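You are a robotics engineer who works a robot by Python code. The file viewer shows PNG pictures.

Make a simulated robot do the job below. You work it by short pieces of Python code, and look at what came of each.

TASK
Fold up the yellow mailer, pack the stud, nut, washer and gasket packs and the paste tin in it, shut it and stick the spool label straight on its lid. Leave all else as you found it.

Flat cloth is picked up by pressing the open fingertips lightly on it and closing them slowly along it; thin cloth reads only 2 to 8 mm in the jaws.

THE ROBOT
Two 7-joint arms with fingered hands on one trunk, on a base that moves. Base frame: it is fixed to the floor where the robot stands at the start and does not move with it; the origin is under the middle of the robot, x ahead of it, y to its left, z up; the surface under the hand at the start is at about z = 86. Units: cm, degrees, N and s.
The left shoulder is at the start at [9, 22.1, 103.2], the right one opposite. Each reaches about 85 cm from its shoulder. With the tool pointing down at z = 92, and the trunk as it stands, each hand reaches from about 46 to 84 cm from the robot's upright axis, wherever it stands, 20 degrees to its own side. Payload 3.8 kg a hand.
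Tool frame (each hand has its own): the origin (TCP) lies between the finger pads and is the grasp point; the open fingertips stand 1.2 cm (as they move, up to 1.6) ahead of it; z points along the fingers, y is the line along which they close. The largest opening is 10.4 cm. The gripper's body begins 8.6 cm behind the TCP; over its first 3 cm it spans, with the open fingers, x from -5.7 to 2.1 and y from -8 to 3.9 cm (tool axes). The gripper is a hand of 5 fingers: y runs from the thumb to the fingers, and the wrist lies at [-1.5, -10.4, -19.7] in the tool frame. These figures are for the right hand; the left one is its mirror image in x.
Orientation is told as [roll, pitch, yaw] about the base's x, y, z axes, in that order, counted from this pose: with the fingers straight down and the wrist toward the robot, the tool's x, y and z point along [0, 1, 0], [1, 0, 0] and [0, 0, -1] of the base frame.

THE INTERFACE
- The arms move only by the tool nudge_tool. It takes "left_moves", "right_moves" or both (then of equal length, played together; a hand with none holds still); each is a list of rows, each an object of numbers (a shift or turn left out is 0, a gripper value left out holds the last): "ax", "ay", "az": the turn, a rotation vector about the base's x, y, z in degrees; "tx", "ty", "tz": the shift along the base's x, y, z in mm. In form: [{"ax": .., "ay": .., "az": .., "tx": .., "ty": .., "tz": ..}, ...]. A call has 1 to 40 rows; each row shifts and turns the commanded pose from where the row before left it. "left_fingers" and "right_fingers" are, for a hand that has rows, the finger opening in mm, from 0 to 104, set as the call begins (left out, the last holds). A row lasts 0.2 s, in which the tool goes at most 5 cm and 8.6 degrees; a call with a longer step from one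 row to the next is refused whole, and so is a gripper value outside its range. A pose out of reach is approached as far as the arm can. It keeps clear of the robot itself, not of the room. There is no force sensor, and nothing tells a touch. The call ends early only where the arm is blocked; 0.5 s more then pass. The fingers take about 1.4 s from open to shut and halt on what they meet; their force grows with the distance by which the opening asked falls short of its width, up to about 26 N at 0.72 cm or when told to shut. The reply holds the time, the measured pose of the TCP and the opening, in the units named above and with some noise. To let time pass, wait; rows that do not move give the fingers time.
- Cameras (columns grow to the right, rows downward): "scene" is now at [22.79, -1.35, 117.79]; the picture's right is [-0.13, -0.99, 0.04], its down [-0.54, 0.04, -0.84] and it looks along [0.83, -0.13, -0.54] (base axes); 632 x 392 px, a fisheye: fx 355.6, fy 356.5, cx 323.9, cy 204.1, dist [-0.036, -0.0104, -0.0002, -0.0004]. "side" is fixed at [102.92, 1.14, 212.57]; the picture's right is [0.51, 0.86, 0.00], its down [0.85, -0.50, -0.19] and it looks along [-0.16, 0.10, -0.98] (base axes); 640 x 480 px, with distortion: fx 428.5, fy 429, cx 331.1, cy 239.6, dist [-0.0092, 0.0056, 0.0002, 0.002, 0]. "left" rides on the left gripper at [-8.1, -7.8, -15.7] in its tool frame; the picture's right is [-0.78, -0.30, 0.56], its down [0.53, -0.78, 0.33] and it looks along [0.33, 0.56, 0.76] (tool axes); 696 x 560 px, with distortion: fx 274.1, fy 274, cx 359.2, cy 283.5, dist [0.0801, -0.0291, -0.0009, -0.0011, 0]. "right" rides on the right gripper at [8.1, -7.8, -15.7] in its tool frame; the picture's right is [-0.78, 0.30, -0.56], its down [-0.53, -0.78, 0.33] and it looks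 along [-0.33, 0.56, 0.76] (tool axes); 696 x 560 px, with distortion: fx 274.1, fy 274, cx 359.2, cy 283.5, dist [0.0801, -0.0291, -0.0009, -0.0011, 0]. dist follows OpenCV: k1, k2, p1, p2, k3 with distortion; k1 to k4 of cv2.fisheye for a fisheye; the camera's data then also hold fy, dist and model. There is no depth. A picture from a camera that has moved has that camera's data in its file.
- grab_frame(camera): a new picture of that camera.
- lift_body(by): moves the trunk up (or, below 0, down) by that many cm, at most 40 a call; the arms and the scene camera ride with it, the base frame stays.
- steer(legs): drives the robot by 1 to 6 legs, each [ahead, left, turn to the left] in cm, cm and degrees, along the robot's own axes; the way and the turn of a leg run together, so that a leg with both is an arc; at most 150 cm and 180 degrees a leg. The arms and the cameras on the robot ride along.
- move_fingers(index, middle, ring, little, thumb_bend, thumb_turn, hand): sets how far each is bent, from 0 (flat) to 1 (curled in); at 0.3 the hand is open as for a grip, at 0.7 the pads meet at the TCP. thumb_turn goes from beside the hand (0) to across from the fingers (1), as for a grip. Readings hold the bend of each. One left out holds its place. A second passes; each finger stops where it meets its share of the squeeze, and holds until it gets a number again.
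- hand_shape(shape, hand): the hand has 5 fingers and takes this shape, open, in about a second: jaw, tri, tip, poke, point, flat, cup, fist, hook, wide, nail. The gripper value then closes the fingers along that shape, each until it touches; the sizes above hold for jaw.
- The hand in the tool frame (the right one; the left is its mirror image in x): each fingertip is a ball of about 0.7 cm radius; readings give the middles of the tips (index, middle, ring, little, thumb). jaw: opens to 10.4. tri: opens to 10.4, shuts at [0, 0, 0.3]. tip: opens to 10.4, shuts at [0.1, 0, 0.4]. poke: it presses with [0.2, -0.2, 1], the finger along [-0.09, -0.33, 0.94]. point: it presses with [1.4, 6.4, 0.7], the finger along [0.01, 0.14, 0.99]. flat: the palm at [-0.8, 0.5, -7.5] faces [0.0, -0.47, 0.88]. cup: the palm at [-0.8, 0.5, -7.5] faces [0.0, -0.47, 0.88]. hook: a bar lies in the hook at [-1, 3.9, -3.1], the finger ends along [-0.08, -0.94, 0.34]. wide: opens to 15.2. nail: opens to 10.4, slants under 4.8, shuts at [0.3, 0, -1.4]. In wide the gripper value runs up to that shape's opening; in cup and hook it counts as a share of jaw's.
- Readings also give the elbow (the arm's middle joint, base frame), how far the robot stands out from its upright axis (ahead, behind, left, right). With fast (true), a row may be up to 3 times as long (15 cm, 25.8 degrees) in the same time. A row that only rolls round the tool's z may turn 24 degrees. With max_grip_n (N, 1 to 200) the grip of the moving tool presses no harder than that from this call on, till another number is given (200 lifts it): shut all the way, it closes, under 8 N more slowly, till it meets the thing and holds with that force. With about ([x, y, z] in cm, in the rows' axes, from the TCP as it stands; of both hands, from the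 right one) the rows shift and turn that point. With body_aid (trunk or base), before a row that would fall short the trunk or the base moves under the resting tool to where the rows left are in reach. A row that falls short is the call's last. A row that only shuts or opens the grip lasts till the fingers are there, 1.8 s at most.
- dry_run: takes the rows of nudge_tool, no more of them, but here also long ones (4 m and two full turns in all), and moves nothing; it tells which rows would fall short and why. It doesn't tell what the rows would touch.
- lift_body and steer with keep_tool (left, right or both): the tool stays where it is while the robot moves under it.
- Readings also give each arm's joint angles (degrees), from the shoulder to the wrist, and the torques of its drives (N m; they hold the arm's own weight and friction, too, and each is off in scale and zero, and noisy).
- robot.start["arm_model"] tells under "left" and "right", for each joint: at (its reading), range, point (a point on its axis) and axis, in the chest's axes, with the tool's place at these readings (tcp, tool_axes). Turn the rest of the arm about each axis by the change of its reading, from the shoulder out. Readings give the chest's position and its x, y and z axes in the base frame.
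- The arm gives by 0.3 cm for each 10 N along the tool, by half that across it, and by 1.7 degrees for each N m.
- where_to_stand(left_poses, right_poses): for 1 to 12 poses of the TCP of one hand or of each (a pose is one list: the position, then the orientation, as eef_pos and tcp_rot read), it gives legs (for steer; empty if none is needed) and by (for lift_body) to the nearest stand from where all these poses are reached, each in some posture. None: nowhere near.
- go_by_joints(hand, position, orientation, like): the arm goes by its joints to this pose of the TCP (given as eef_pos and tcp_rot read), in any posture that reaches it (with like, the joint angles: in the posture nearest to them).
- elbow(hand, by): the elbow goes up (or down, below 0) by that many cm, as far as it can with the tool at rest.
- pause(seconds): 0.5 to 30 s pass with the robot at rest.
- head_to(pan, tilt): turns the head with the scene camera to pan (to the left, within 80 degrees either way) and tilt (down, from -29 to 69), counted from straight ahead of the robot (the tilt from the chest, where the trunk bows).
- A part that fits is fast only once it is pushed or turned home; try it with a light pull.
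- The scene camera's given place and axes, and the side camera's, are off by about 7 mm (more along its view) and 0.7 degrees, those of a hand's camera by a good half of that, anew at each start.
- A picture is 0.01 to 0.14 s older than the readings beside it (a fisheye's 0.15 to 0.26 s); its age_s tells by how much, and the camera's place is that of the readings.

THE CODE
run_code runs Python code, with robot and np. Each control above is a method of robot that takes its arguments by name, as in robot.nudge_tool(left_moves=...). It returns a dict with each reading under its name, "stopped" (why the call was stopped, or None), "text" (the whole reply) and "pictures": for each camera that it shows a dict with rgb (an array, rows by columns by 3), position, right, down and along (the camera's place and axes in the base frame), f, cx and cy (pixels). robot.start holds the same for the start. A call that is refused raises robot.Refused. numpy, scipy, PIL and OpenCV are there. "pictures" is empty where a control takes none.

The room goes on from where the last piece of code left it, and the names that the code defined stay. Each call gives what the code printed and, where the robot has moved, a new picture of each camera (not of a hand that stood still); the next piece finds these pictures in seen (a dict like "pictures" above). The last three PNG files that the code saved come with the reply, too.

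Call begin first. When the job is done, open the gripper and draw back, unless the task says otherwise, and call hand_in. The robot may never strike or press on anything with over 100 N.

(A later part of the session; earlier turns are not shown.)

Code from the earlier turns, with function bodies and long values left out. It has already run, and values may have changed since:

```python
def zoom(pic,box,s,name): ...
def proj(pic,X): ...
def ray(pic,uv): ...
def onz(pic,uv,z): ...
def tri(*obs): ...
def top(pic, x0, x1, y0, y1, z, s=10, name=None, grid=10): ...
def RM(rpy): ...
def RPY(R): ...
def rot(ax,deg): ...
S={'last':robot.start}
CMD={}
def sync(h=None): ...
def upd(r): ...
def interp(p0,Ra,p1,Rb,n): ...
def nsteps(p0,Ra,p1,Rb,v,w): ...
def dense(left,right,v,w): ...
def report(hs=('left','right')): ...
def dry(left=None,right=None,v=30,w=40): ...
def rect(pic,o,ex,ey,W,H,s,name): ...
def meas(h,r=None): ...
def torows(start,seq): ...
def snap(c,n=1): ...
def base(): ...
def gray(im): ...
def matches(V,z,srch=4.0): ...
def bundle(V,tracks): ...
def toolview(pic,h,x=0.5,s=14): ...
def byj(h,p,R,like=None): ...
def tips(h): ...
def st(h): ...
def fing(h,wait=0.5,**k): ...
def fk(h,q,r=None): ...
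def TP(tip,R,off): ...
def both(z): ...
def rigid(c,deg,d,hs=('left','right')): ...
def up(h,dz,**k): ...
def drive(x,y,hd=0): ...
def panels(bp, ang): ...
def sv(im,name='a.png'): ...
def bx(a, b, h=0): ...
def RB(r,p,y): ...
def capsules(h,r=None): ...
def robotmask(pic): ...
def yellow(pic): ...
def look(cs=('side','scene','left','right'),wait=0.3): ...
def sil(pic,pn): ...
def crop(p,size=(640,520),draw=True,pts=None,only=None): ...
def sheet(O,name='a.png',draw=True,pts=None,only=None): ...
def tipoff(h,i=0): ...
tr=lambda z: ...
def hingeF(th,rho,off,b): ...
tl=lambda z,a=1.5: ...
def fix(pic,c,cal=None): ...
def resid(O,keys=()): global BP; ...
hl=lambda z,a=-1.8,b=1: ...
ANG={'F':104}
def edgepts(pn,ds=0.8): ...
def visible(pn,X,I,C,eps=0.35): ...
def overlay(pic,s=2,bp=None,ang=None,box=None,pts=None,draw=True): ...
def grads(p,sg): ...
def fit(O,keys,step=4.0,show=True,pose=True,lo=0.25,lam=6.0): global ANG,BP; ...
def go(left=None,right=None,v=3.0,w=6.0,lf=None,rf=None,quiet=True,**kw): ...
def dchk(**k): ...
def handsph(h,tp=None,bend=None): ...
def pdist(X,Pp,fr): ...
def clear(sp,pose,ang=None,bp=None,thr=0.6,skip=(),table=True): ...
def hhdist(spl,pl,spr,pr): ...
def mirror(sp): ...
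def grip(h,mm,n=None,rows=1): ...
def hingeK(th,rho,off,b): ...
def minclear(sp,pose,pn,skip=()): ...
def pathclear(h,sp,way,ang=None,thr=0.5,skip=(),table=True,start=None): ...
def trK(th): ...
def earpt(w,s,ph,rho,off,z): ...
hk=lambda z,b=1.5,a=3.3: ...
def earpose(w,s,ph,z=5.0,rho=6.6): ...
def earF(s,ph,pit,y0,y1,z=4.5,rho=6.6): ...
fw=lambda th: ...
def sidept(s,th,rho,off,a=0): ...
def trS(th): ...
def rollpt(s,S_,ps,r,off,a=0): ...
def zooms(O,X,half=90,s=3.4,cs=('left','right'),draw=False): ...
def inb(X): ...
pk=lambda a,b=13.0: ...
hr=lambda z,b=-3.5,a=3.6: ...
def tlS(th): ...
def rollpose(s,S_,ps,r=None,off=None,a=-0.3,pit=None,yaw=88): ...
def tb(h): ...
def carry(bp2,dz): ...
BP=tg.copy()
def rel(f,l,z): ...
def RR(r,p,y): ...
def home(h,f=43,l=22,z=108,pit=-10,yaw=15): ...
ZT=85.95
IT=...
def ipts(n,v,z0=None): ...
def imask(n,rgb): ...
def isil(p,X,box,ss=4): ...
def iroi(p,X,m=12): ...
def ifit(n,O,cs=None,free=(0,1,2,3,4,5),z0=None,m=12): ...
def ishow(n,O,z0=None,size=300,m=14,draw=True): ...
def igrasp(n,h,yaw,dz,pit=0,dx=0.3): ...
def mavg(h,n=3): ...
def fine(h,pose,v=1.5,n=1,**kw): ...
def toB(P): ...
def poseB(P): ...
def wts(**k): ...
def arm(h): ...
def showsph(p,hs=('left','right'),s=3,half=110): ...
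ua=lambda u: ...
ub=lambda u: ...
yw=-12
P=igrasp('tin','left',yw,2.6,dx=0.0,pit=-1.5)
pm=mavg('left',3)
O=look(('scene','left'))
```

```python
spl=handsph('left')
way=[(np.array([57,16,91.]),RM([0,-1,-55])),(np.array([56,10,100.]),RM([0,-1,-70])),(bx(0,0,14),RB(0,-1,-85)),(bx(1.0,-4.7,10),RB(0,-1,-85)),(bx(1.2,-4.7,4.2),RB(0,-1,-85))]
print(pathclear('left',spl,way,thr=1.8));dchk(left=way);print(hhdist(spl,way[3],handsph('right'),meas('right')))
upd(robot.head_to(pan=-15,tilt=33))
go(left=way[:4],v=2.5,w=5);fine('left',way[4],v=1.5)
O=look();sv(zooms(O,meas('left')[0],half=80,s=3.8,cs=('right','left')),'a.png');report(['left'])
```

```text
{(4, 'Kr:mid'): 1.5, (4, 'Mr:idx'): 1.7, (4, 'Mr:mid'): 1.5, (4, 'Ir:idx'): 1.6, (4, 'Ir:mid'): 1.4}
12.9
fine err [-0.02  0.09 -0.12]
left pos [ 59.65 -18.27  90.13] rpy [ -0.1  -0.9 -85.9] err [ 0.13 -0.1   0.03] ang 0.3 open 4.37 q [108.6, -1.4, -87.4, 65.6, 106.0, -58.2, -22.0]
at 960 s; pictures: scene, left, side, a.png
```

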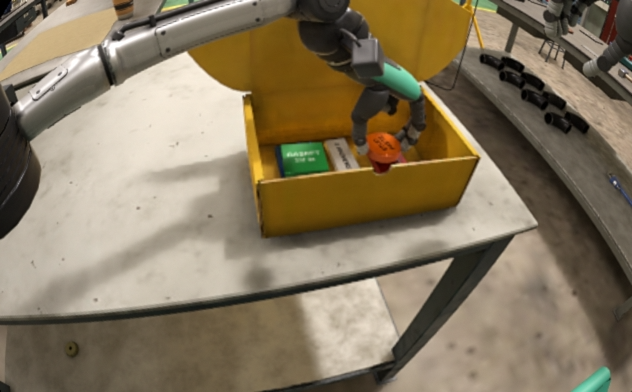

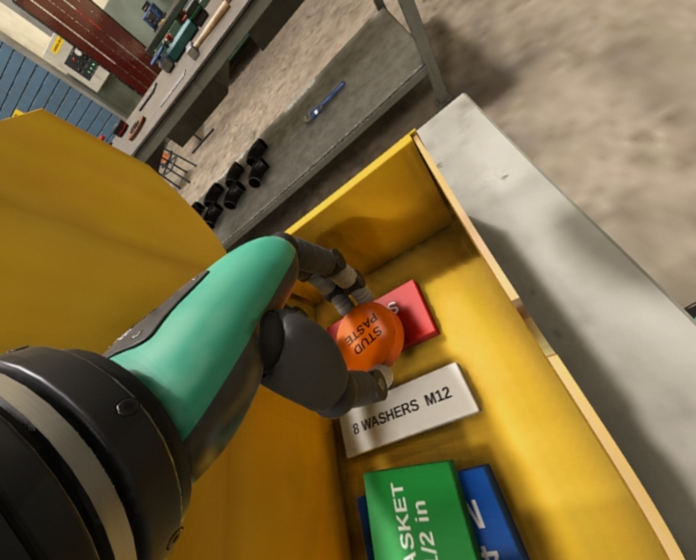

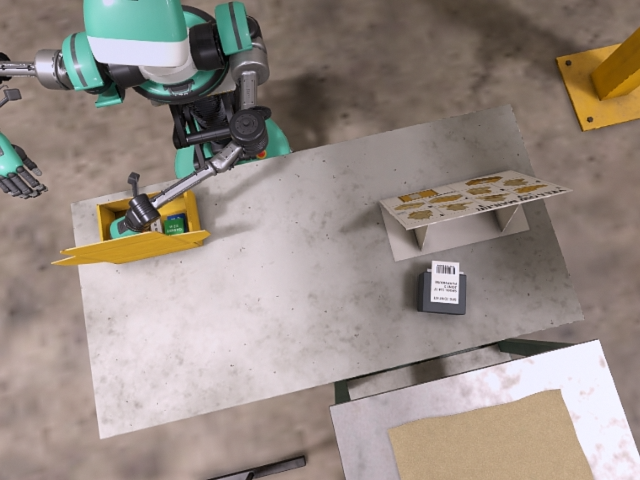

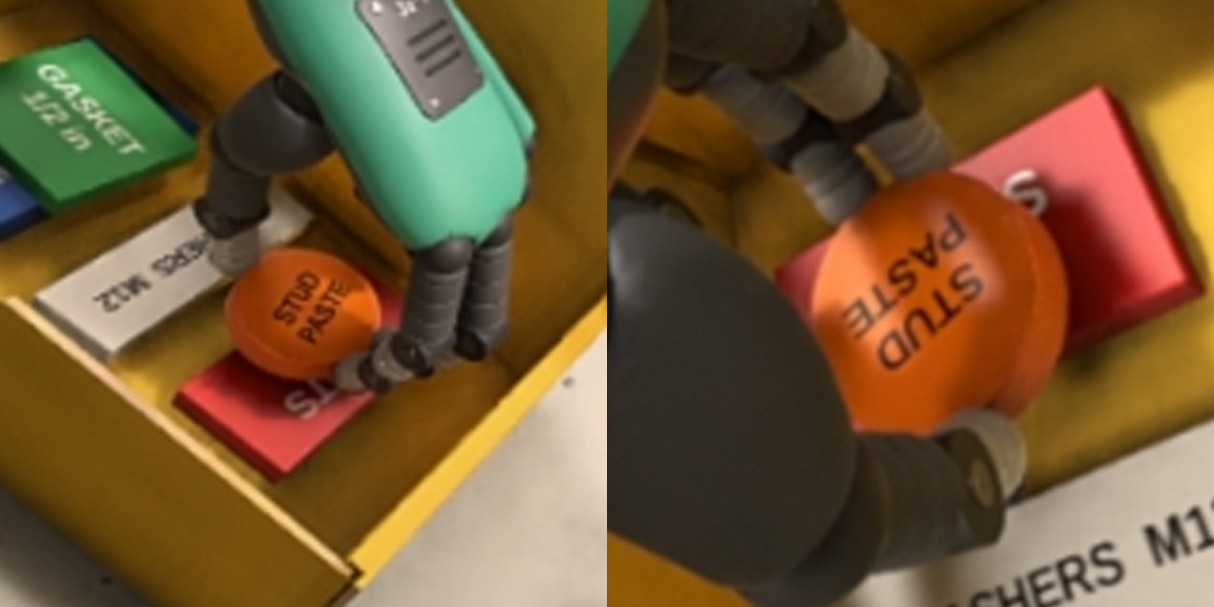

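```python
go(left=(CMD['left'][0]+[0,-0.35,-1.4],CMD['left'][1]),v=0.5)
print(inb(mavg('left',1)))
grip('left',50,rows=2);grip('left',56,rows=2)
go(left=(CMD['left'][0]+[0,0,3],CMD['left'][1]),v=1)
go(left=[(bx(0.5,-4,11),RB(0,0,-85)),(bx(-3,6,17),RB(0,0,-80))],v=2.5)
O=look();fit(O,[],show=False);sheet(O)
```

```text
[ 1.11 -5.01  2.75]
left open 4.96 [0.5, 0.51, 0.96, 0.97, 0.51, 1.0] [[-0.91, 3.2, 0.43], [0.88, 3.26, 0.38], [2.5, -0.82, -5.73], [3.61, -0.85, -6.3], [0.03, -3.29, 0.28]]
left open 5.47 [0.48, 0.49, 0.95, 0.96, 0.5, 1.0] [[-0.9, 3.51, 0.41], [0.9, 3.5, 0.37], [2.47, -0.68, -5.55], [3.66, -0.83, -6.14], [-0.04, -3.49, 0.25]]
BP [ 58.57 -13.64  -0.9 ] {'F': 90.5, 'K': 85.0, 'L': 2.2, 'Kr': 90, 'T': 0, 'Fr': 90, 'Sr': 88.0, 'Ir': 180, 'Kl': 91.0, 'Fl': 93.5, 'Sl': 88.8, 'Il': 180}
at 967 s; pictures: scene, left, side, a.png
```

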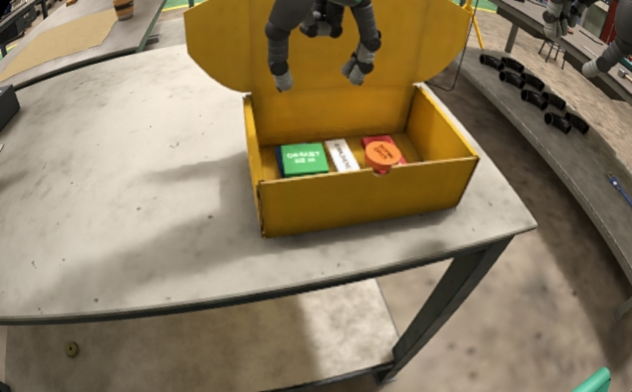

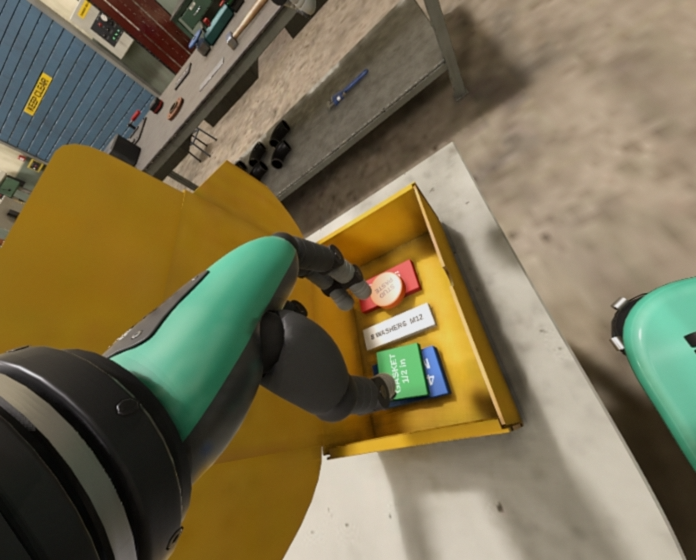

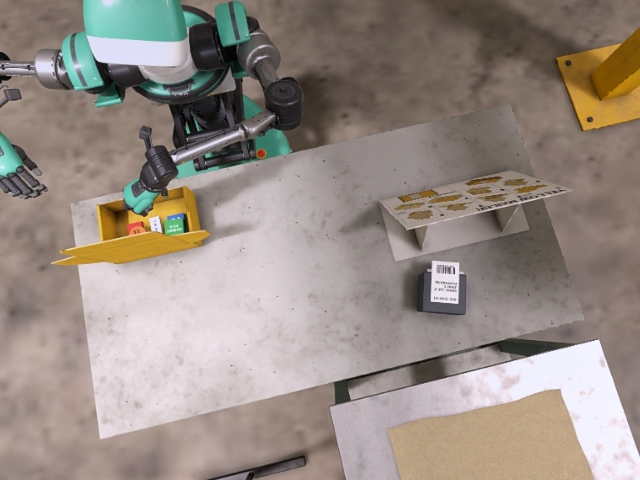

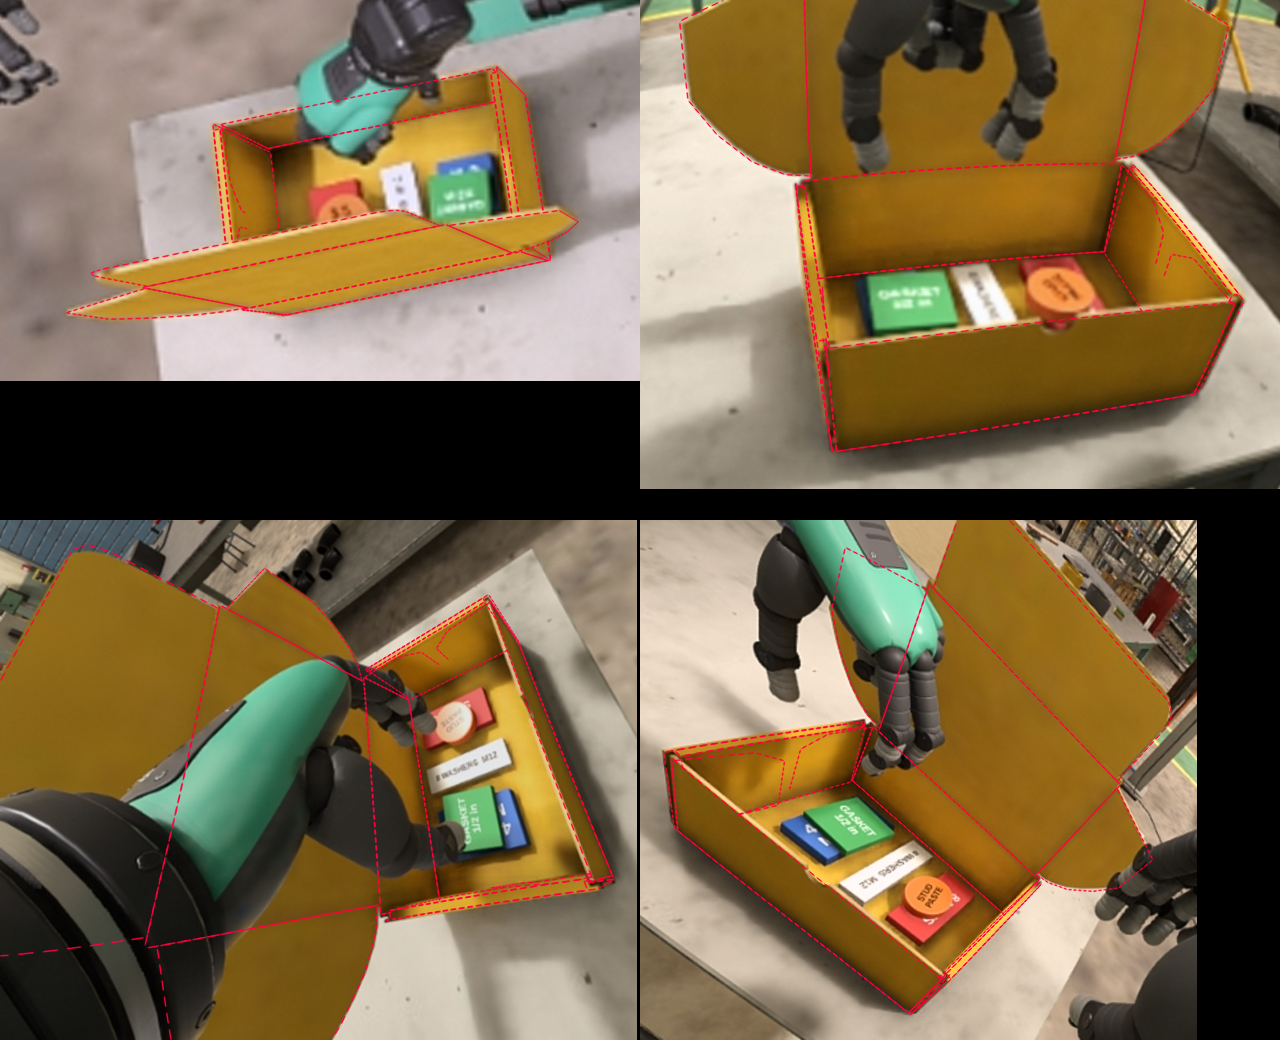

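```python
wl=[(bx(-8,16,20),RB(0,-15,-70)),(np.array([52,20,108.]),RM([0,-35,-70]))]
print(pathclear('left',handsph('left'),wl,thr=2));dchk(left=wl);go(left=wl,v=3.5,w=7)
upd(robot.hand_shape(shape='jaw',hand='left'));grip('left',35,n=200,rows=2)
upd(robot.hand_shape(shape='jaw',hand='right'));grip('right',38,n=200,rows=2)
drive(2,-3,0)
upd(robot.head_to(pan=-10,tilt=12))
O=look();resid(O,['K','L']);fit(O,['K','L','T','Wl','Wr'],pose=False)
def tuckpose(T,Th,r=5.4,off=0.0,b=0.5,ang=None,h='right'):
    an=dict(ang or ANG);pn=panels(BP,dict(an,T=T));o,hh,d,n=pn['T'][1]
    return (o+hh*b+d*r-n*off,RB(0,-(Th+an['K']+an['L']-90),0))
spr=handsph('right')
TT=[(0,8),(15,18),(30,30),(45,42),(60,54),(75,65),(90,75),(100,80)]
way=[tuckpose(0,8,r=12.5,off=-3),tuckpose(0,8,r=11),tuckpose(0,8)]
print(pathclear('right',spr,way,thr=0.8))
print(dry(right=way+[tuckpose(*t) for t in TT]))
for t in TT: print(t,clear(spr,tuckpose(*t),dict(ANG,T=t[0]),thr=1.2))
```

```text
{}
left open 3.41 [0.57, 0.57, 0.57, 0.56, 0.57, 1.0] [[-0.59, 2.47, 0.44], [1.09, 2.5, 0.38], [2.82, 2.51, 0.08], [4.29, 2.75, -1.17], [0.01, -2.46, 0.27]]
right open 3.85 [0.56, 0.55, 0.55, 0.55, 0.55, 1.0] [[0.58, 2.57, 0.39], [-1.11, 2.62, 0.31], [-2.76, 2.58, 0.03], [-4.16, 2.89, -1.21], [0.08, -2.75, 0.34]]
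base [ 1.78 -3.18  0.5 ] [50.2, 35.4, 57.8, 57.7]
BP [ 58.57 -13.67  -0.82] {'F': 90.5, 'K': 85.0, 'L': 2.2, 'Kr': 90, 'T': 0, 'Fr': 90, 'Sr': 88.0, 'Ir': 180, 'Kl': 91.0, 'Fl': 93.5, 'Sl': 88.8, 'Il': 180}
BP [ 58.57 -13.62  -0.07] {'F': 90.5, 'K': 85.0, 'L': 2.2, 'Kr': 90, 'T': 0, 'Fr': 90, 'Sr': 88.0, 'Ir': 180, 'Kl': 91.0, 'Fl': 93.5, 'Sl': 88.8, 'Il': 180}
BP [ 58.57 -13.67  -0.82] {'F': 90.5, 'K': 85.0, 'L': 3.5, 'Kr': 90, 'T': -7.8, 'Fr': 90, 'Sr': 88.0, 'Ir': 180, 'Kl': 91.0, 'Fl': 93.5, 'Sl': 88.8, 'Il': 180, 'Wl': -1.5, 'Wr': 0.5}
{(2, 'T:idx'): 0.7, (2, 'T:mid'): 0.8, (2, 'T:ring'): 0.8}
every row is in reach
right fingertips at the last pose, as now bent (base frame): [[56.9, -31.2, 112.3], [56.4, -32.8, 112.3], [55.6, -34.3, 112.4], [54.0, -35.3, 112.9], [55.6, -31.4, 107.1]]
(0, 8) {}
(15, 18) {}
(30, 30) {}
(45, 42) {}
(60, 54) {}
(75, 65) {}
(90, 75) {}
(100, 80) {}
at 980 s; pictures: scene, right, left, side, a.png
```

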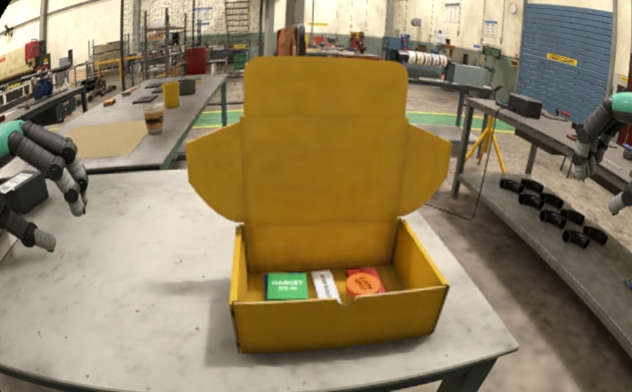

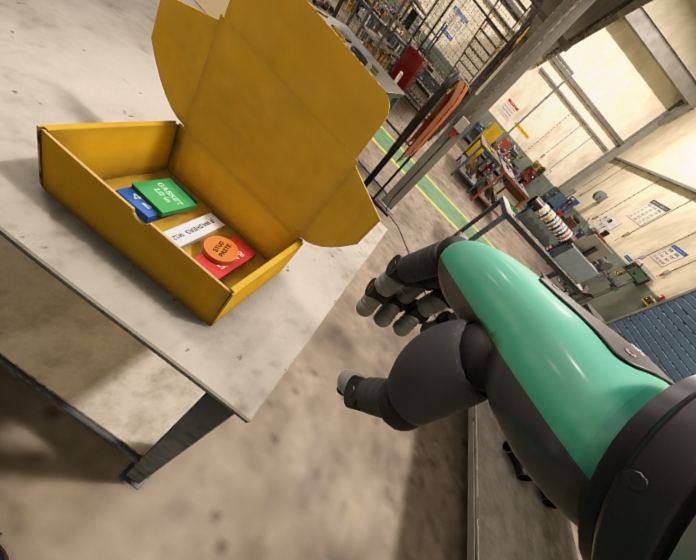

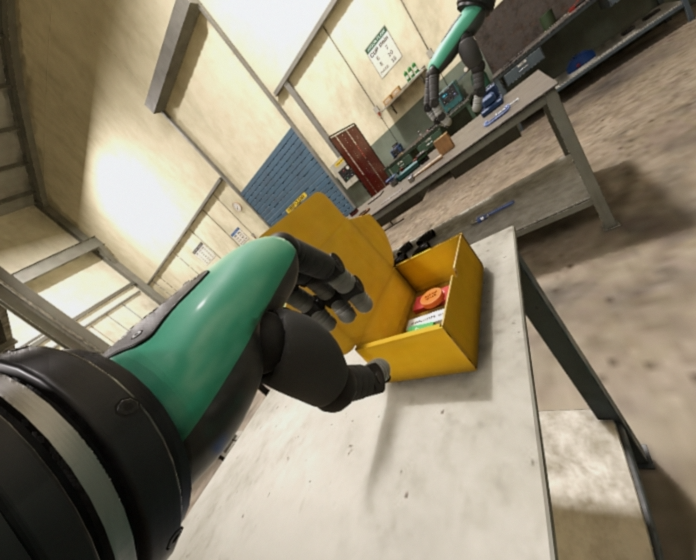

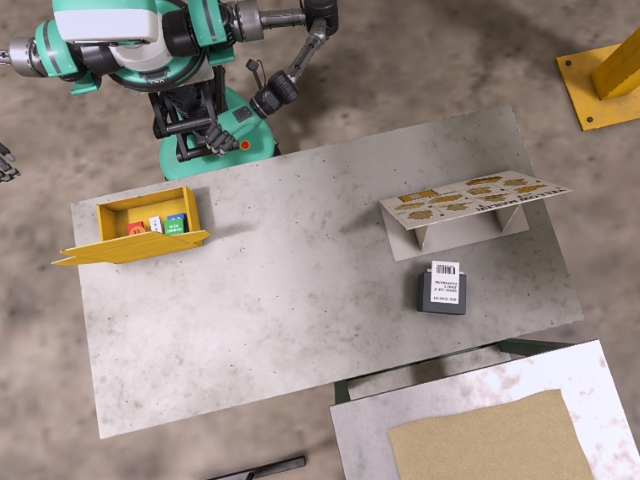

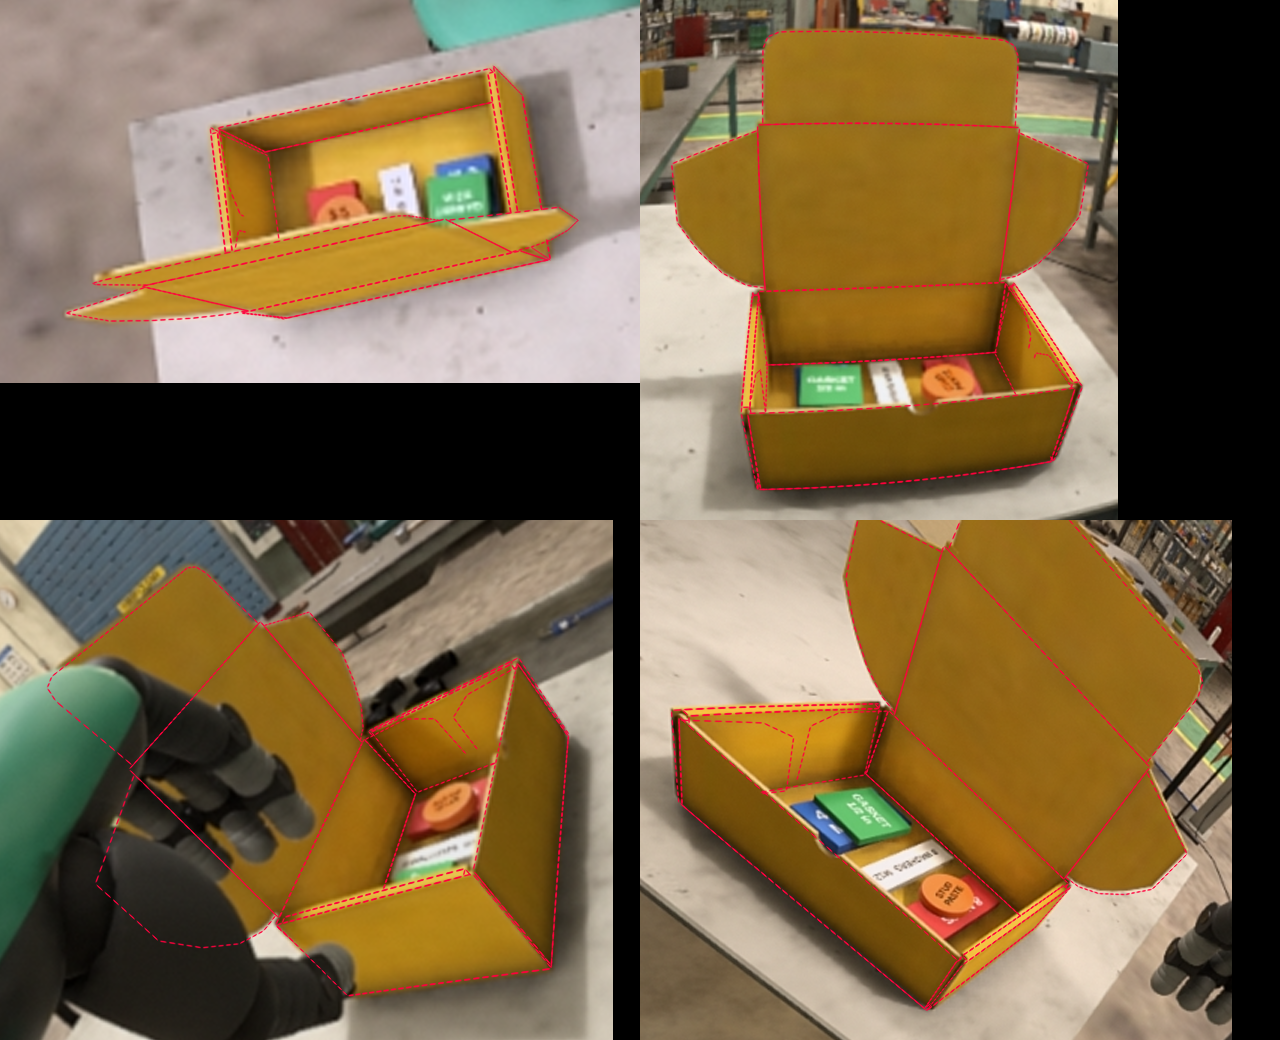

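```python
P=(np.array([71,22,108.]),RM([-20,-35,-62]))
print('cam',P[0]+P[1]@np.array([-8.1,-7.8,-15.7]),pathclear('left',handsph('left'),[P],thr=4));dchk(left=P);go(left=P,v=3.5,w=7)
ANG['T']=0;ANG['L']=2.2
O=look();fit(O,['K','L','T','Wl','Wr'],pose=False)
```

```text
cam [ 61.3   35.46 117.88] {}
Traceback (most recent call last):
  File "code128", line 2, in <module>
    print('cam',P[0]+P[1]@np.array([-8.1,-7.8,-15.7]),pathclear('left',handsph('left'),[P],thr=4));dchk(left=P);go(left=P,v=3.5,w=7)
                                                                                                   ~~~~^^^^^^^^
  File "code39", line 6, in dchk
    if 'every row' not in t: raise RuntimeError(t)
                             ^^^^^^^^^^^^^^^^^^^^^
RuntimeError: left hand would fall short: row 1 (row 1: the arm is stretched; short by 2.2 cm and 1.0 degrees; no clear posture reaches the last pose from here; it does with the base 10.0 cm ahead and 0.0 to the left; it does with the tool turned by [4.0, -24.0, 17.0] degrees about the base axes; with body_aid the robot looks for a place from which the rows are in reach)
at 980 s; pictures: scene, side
```

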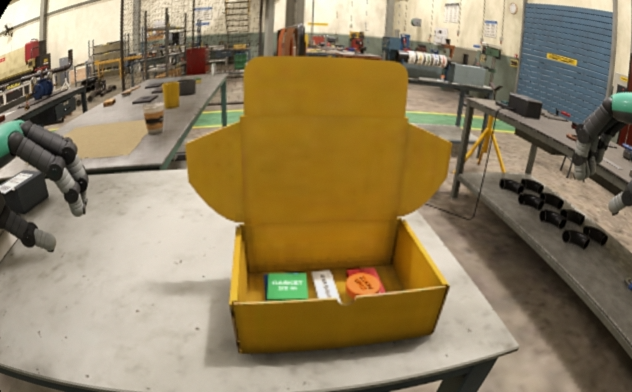

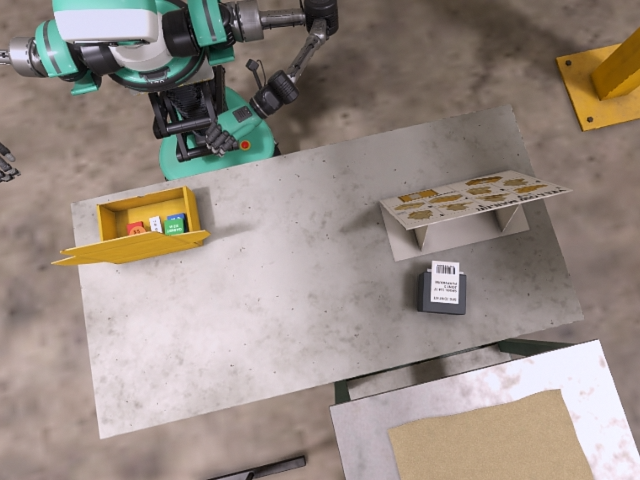

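```python
P=(np.array([69,18,104.]),RM([0,-30,-55]))
print('cam',P[0]+P[1]@np.array([-8.1,-7.8,-15.7]),pathclear('left',handsph('left'),[P],thr=4));dchk(left=P);go(left=P,v=3.5,w=7)
ANG['T']=0;ANG['L']=2.2
O=look();fit(O,['K','L','T','Wl','Wr'],pose=False)
```

```text
cam [ 53.99  25.32 113.7 ] {}
BP [ 58.57 -13.67  -0.82] {'F': 90.5, 'K': 85.0, 'L': 2.2, 'Kr': 90, 'T': -2.5, 'Fr': 90, 'Sr': 88.0, 'Ir': 180, 'Kl': 91.0, 'Fl': 93.5, 'Sl': 88.8, 'Il': 180, 'Wl': 1.0, 'Wr': 2.0}
at 983 s; pictures: scene, left, side, a.png
```

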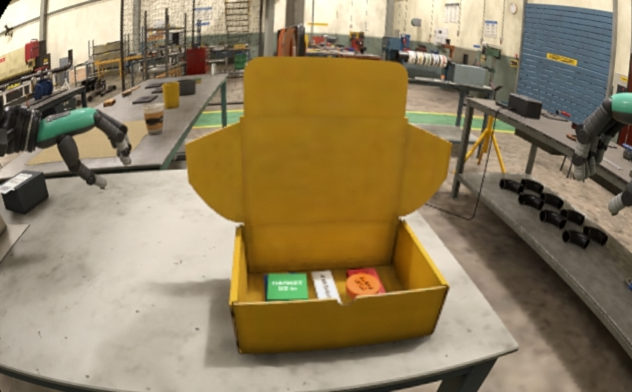

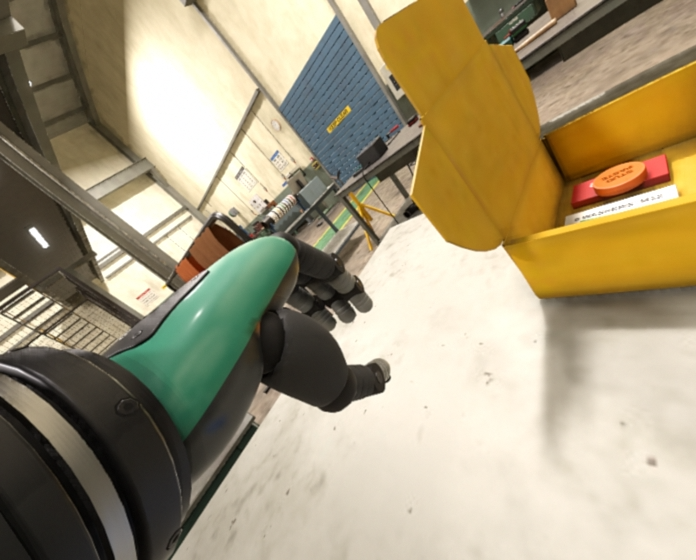

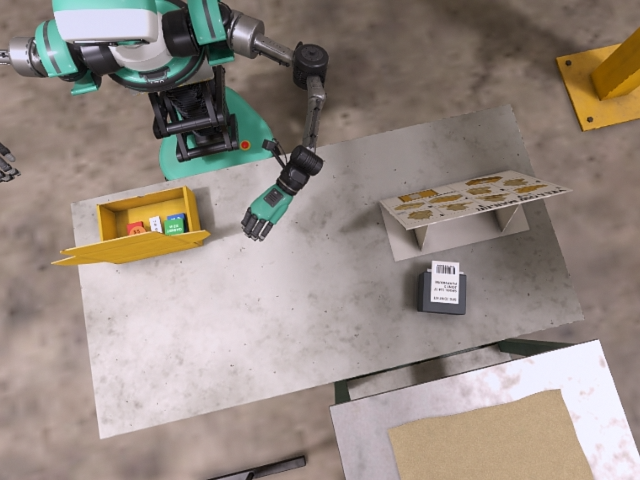

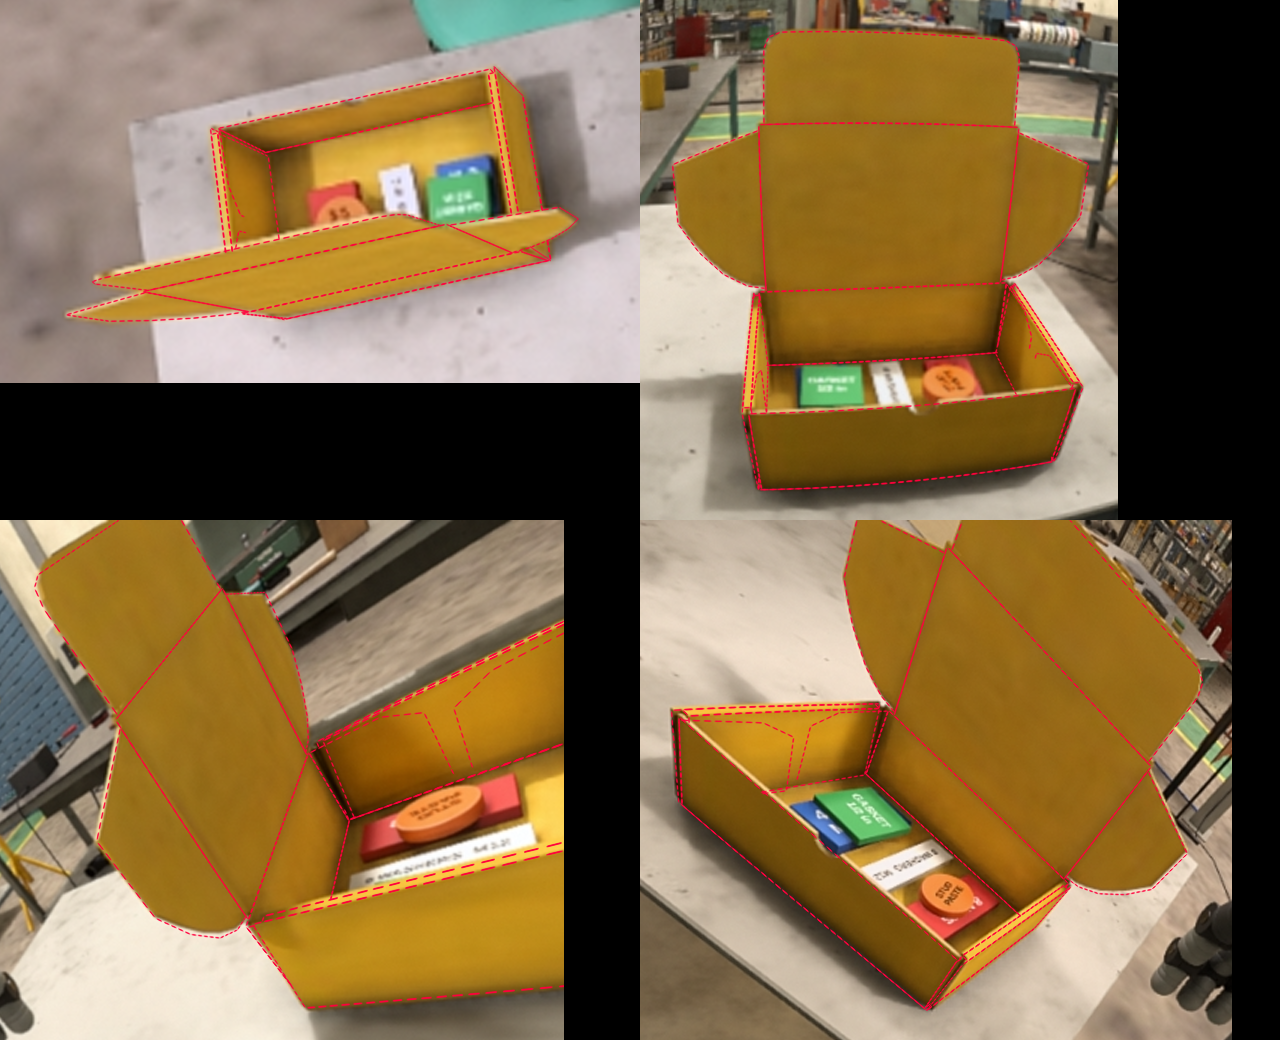

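```python
ANG.update(T=-1,Wl=0,Wr=0)
P=(np.array([66,19,106.]),RM([0,-36,-66]));dchk(left=P);go(left=P,v=3,w=6)
way=[(bx(-2,-12,40),RB(0,-10,5)),tuckpose(0,8,r=12.5,off=-1),tuckpose(0,8,r=10.5)]
print(pathclear('right',spr,way,thr=1.5));dchk(right=way)
go(right=way,v=3.5,w=7)
fine('right',tuckpose(0,8),v=1.5)
O=look();sv(np.hstack([zooms(O,meas('right')[0],half=70,s=4.4,cs=('left',),draw=True),zooms(O,meas('right')[0],half=70,s=4.4,cs=('right',),draw=True)]),'a.png');report(['right']);arm('right')
```

```text
{}
fine err [-0.17  0.02 -0.01]
right pos [ 68.45 -13.3  115.94] rpy [-0.  -5.5 -1. ] err [-0.08  0.    0.21] ang 0.3 open 3.85 q [121.8, 20.6, -63.6, 65.3, 60.8, -95.1, 39.1]
right shoulder [ 10.2 -25.3 105.5] elbow [ 36.8 -32.9 115.5] wrist [ 56.2 -14.6 134.5]
at 992 s; pictures: scene, right, left, side, a.png
```

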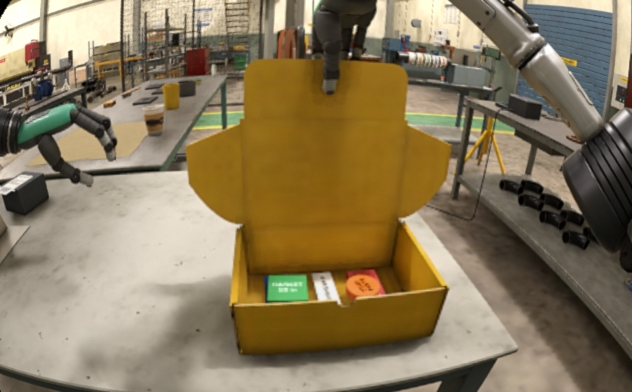

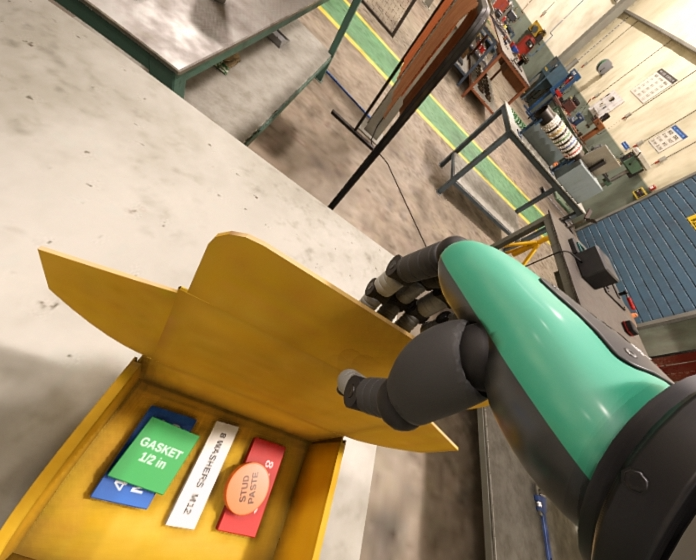

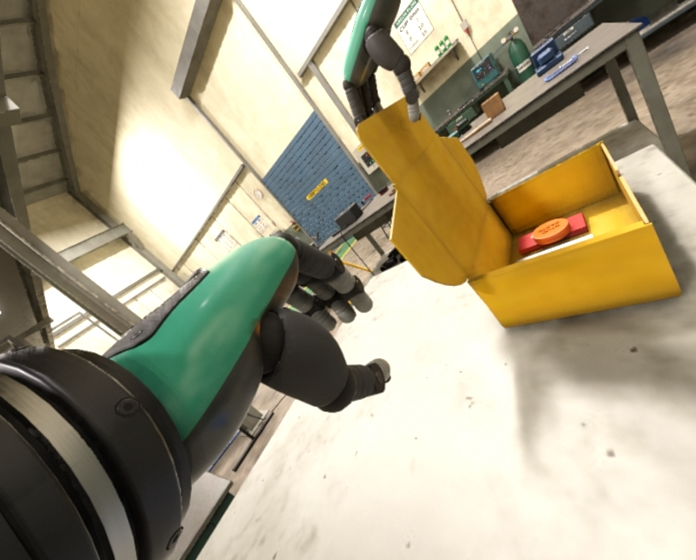

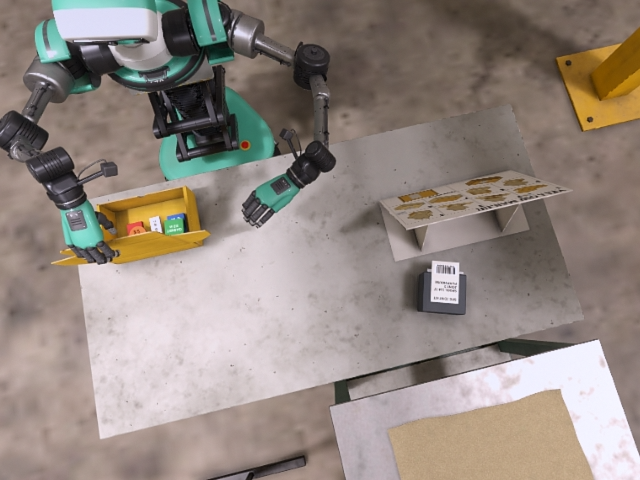

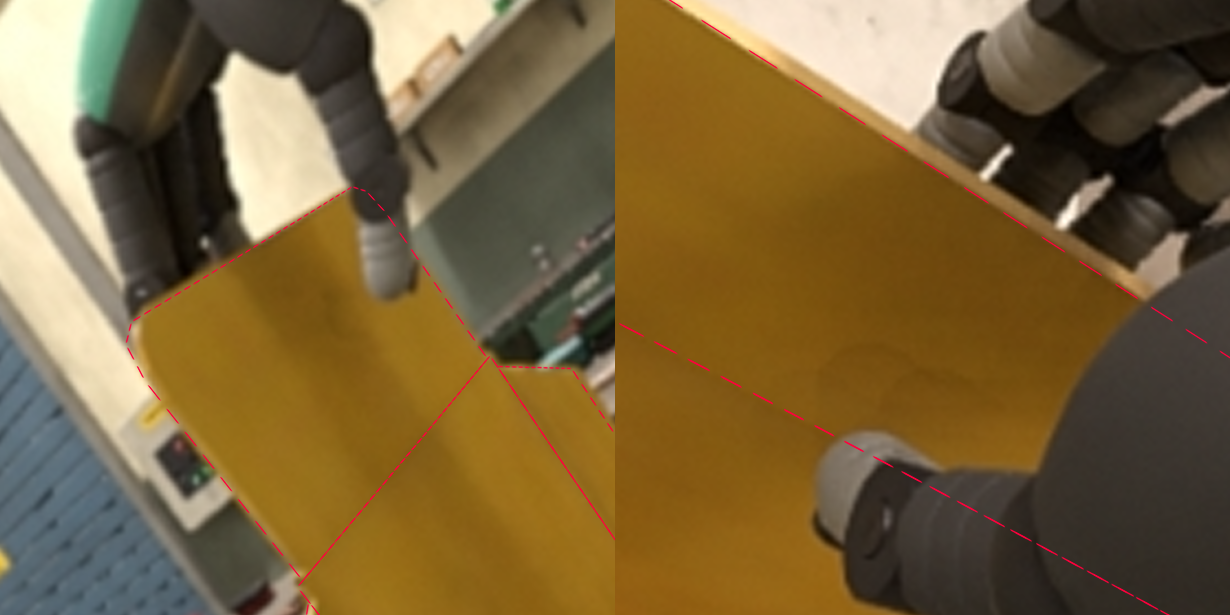

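```python
grip('right',12,n=200,rows=2);grip('right',0,n=20,rows=3)
A0=dict(ANG)
go(right=[tuckpose(T,Th,ang=A0) for T,Th in [(8,13),(15,18),(22,24),(30,30),(38,36),(45,42)]],v=0.8,w=4)
ANG['T']=45
O=look();fit(O,['K','L','T']);report(['right'])
```

```text
right open 1.09 [0.65, 0.65, 0.65, 0.66, 0.66, 1.0] [[0.55, 1.28, 0.36], [-1.1, 1.32, 0.43], [-2.81, 1.2, 0.11], [-4.24, 1.61, -1.17], [-0.06, -1.39, 0.31]]
right open 0.0 [0.71, 0.7, 0.7, 0.7, 0.71, 1.0] [[0.63, 0.56, 0.23], [-1.04, 0.57, 0.29], [-2.64, 0.69, 0.05], [-4.26, 0.82, -1.14], [-0.03, -0.67, 0.28]]
right pos [ 64.63 -13.08 115.31] rpy [ -0.4 -39.9  -0.2] err [-0.09  0.18  0.76] ang 0.8 open 0.04 q [113.7, 42.0, -67.8, 111.6, 35.8, -82.1, 63.7]
BP [ 58.87 -13.22  -4.12] {'F': 90.5, 'K': 89.5, 'L': 3.2, 'Kr': 90, 'T': 15.0, 'Fr': 90, 'Sr': 88.0, 'Ir': 180, 'Kl': 91.0, 'Fl': 93.5, 'Sl': 88.8, 'Il': 180, 'Wl': 0, 'Wr': 0}
right pos [ 64.64 -13.09 115.31] rpy [ -0.4 -39.8   0. ] err [-0.09  0.17  0.76] ang 0.9 open 0.03 q [113.7, 42.0, -67.8, 111.6, 35.8, -82.1, 63.6]
at 999 s; pictures: scene, right, side, a.png
```

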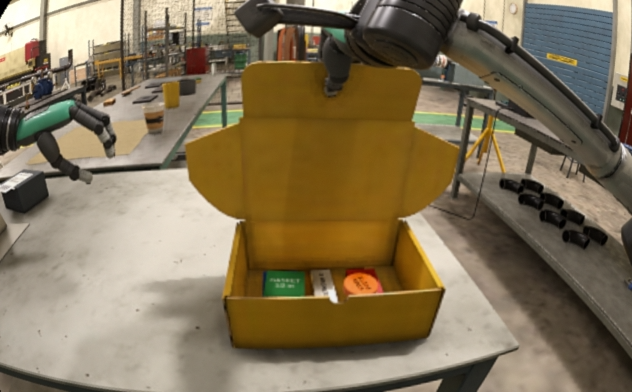

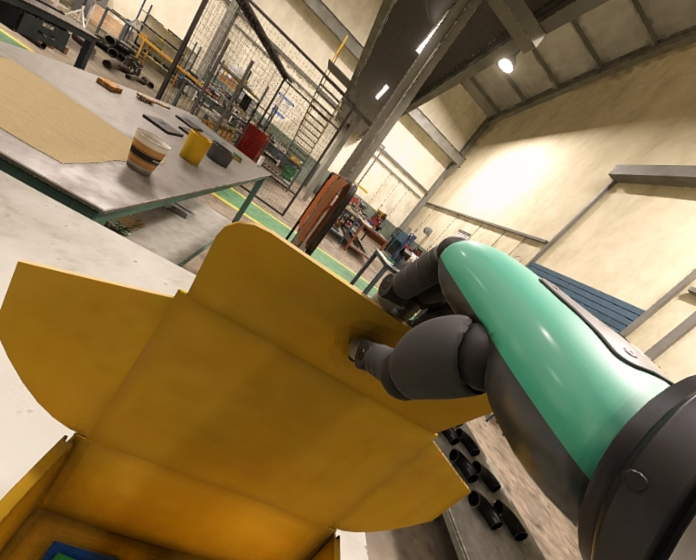

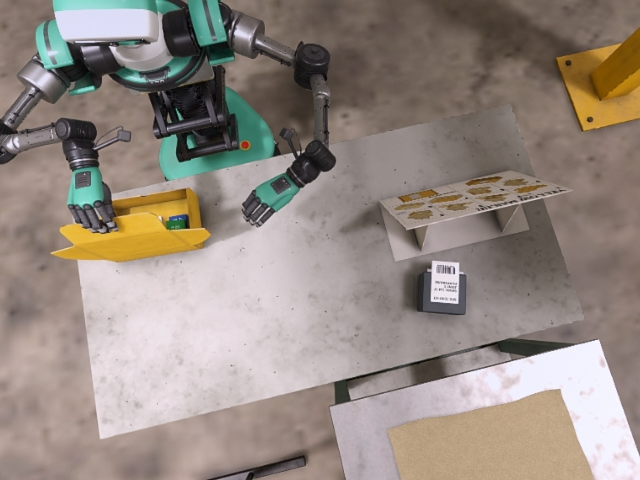

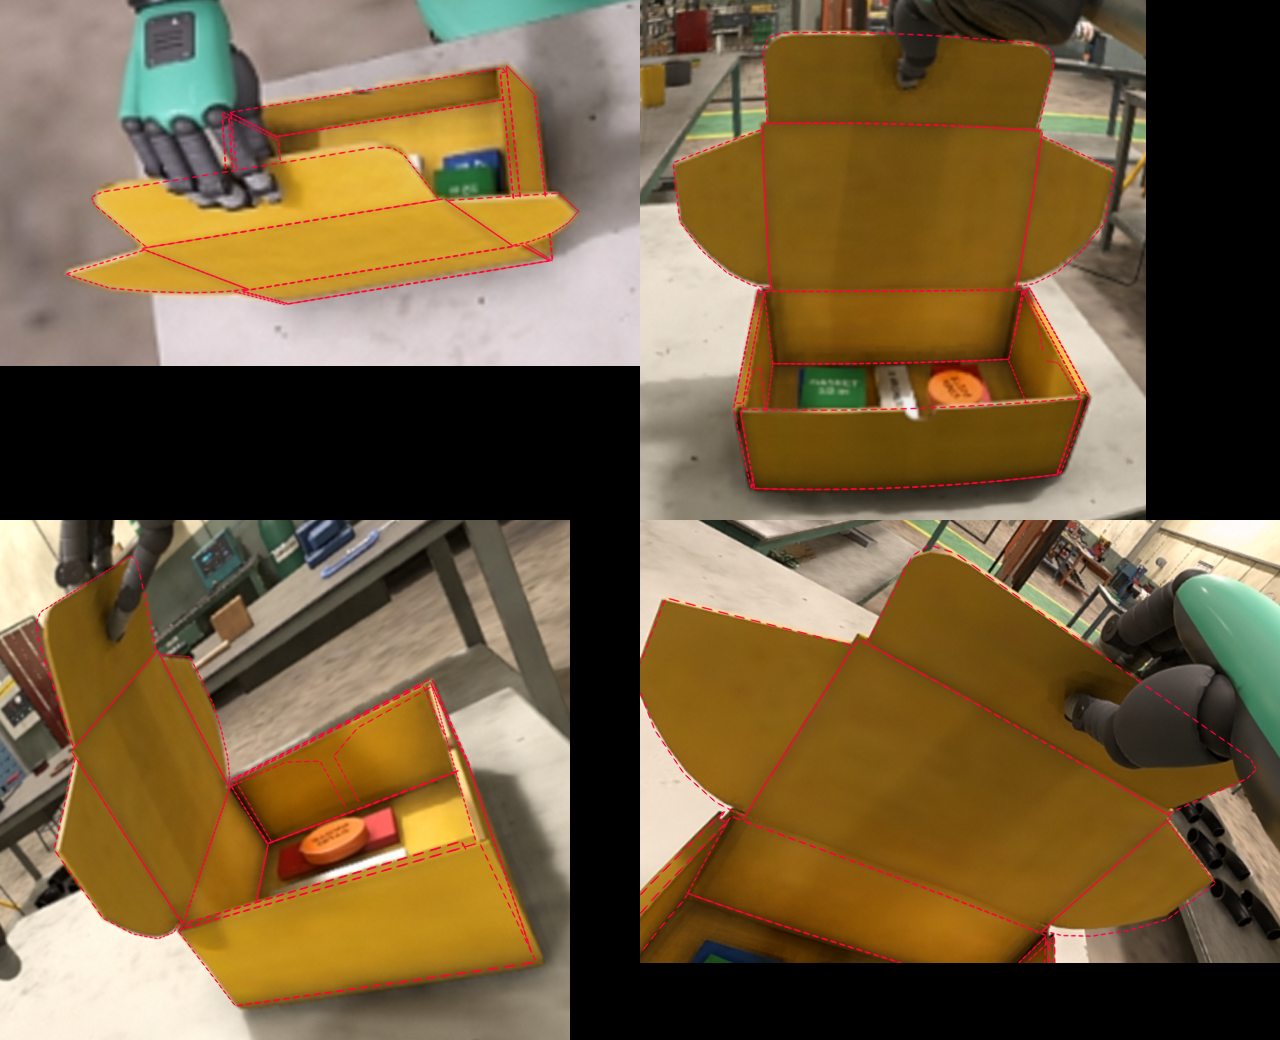

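```python
A0=dict(ANG,K=89,L=1)
go(right=[tuckpose(T,Th,ang=A0) for T,Th in [(50,41),(56,45)]],v=0.5,w=3)
ANG['T']=45
O=look();fit(O,['K','L','T'],step=8);report(['right'])
```

```text
right pos [ 62.55 -12.92 114.66] rpy [  0.1 -45.8  -3.5] err [-0.27  0.09  1.04] ang 1.1 open 0.04 q [112.3, 43.0, -69.8, 119.3, 26.8, -87.0, 70.4]
BP [ 58.95 -13.22  -4.05] {'F': 90.5, 'K': 89.5, 'L': 7.2, 'Kr': 90, 'T': 29.2, 'Fr': 90, 'Sr': 88.0, 'Ir': 180, 'Kl': 91.0, 'Fl': 93.5, 'Sl': 88.8, 'Il': 180, 'Wl': 0, 'Wr': 0}
right pos [ 62.47 -12.96 114.59] rpy [  0.  -45.7  -3.6] err [-0.35  0.05  0.97] ang 0.9 open 0.04 q [112.3, 43.0, -69.8, 119.2, 26.8, -87.1, 70.4]
at 1002 s; pictures: scene, right, side, a.png
```

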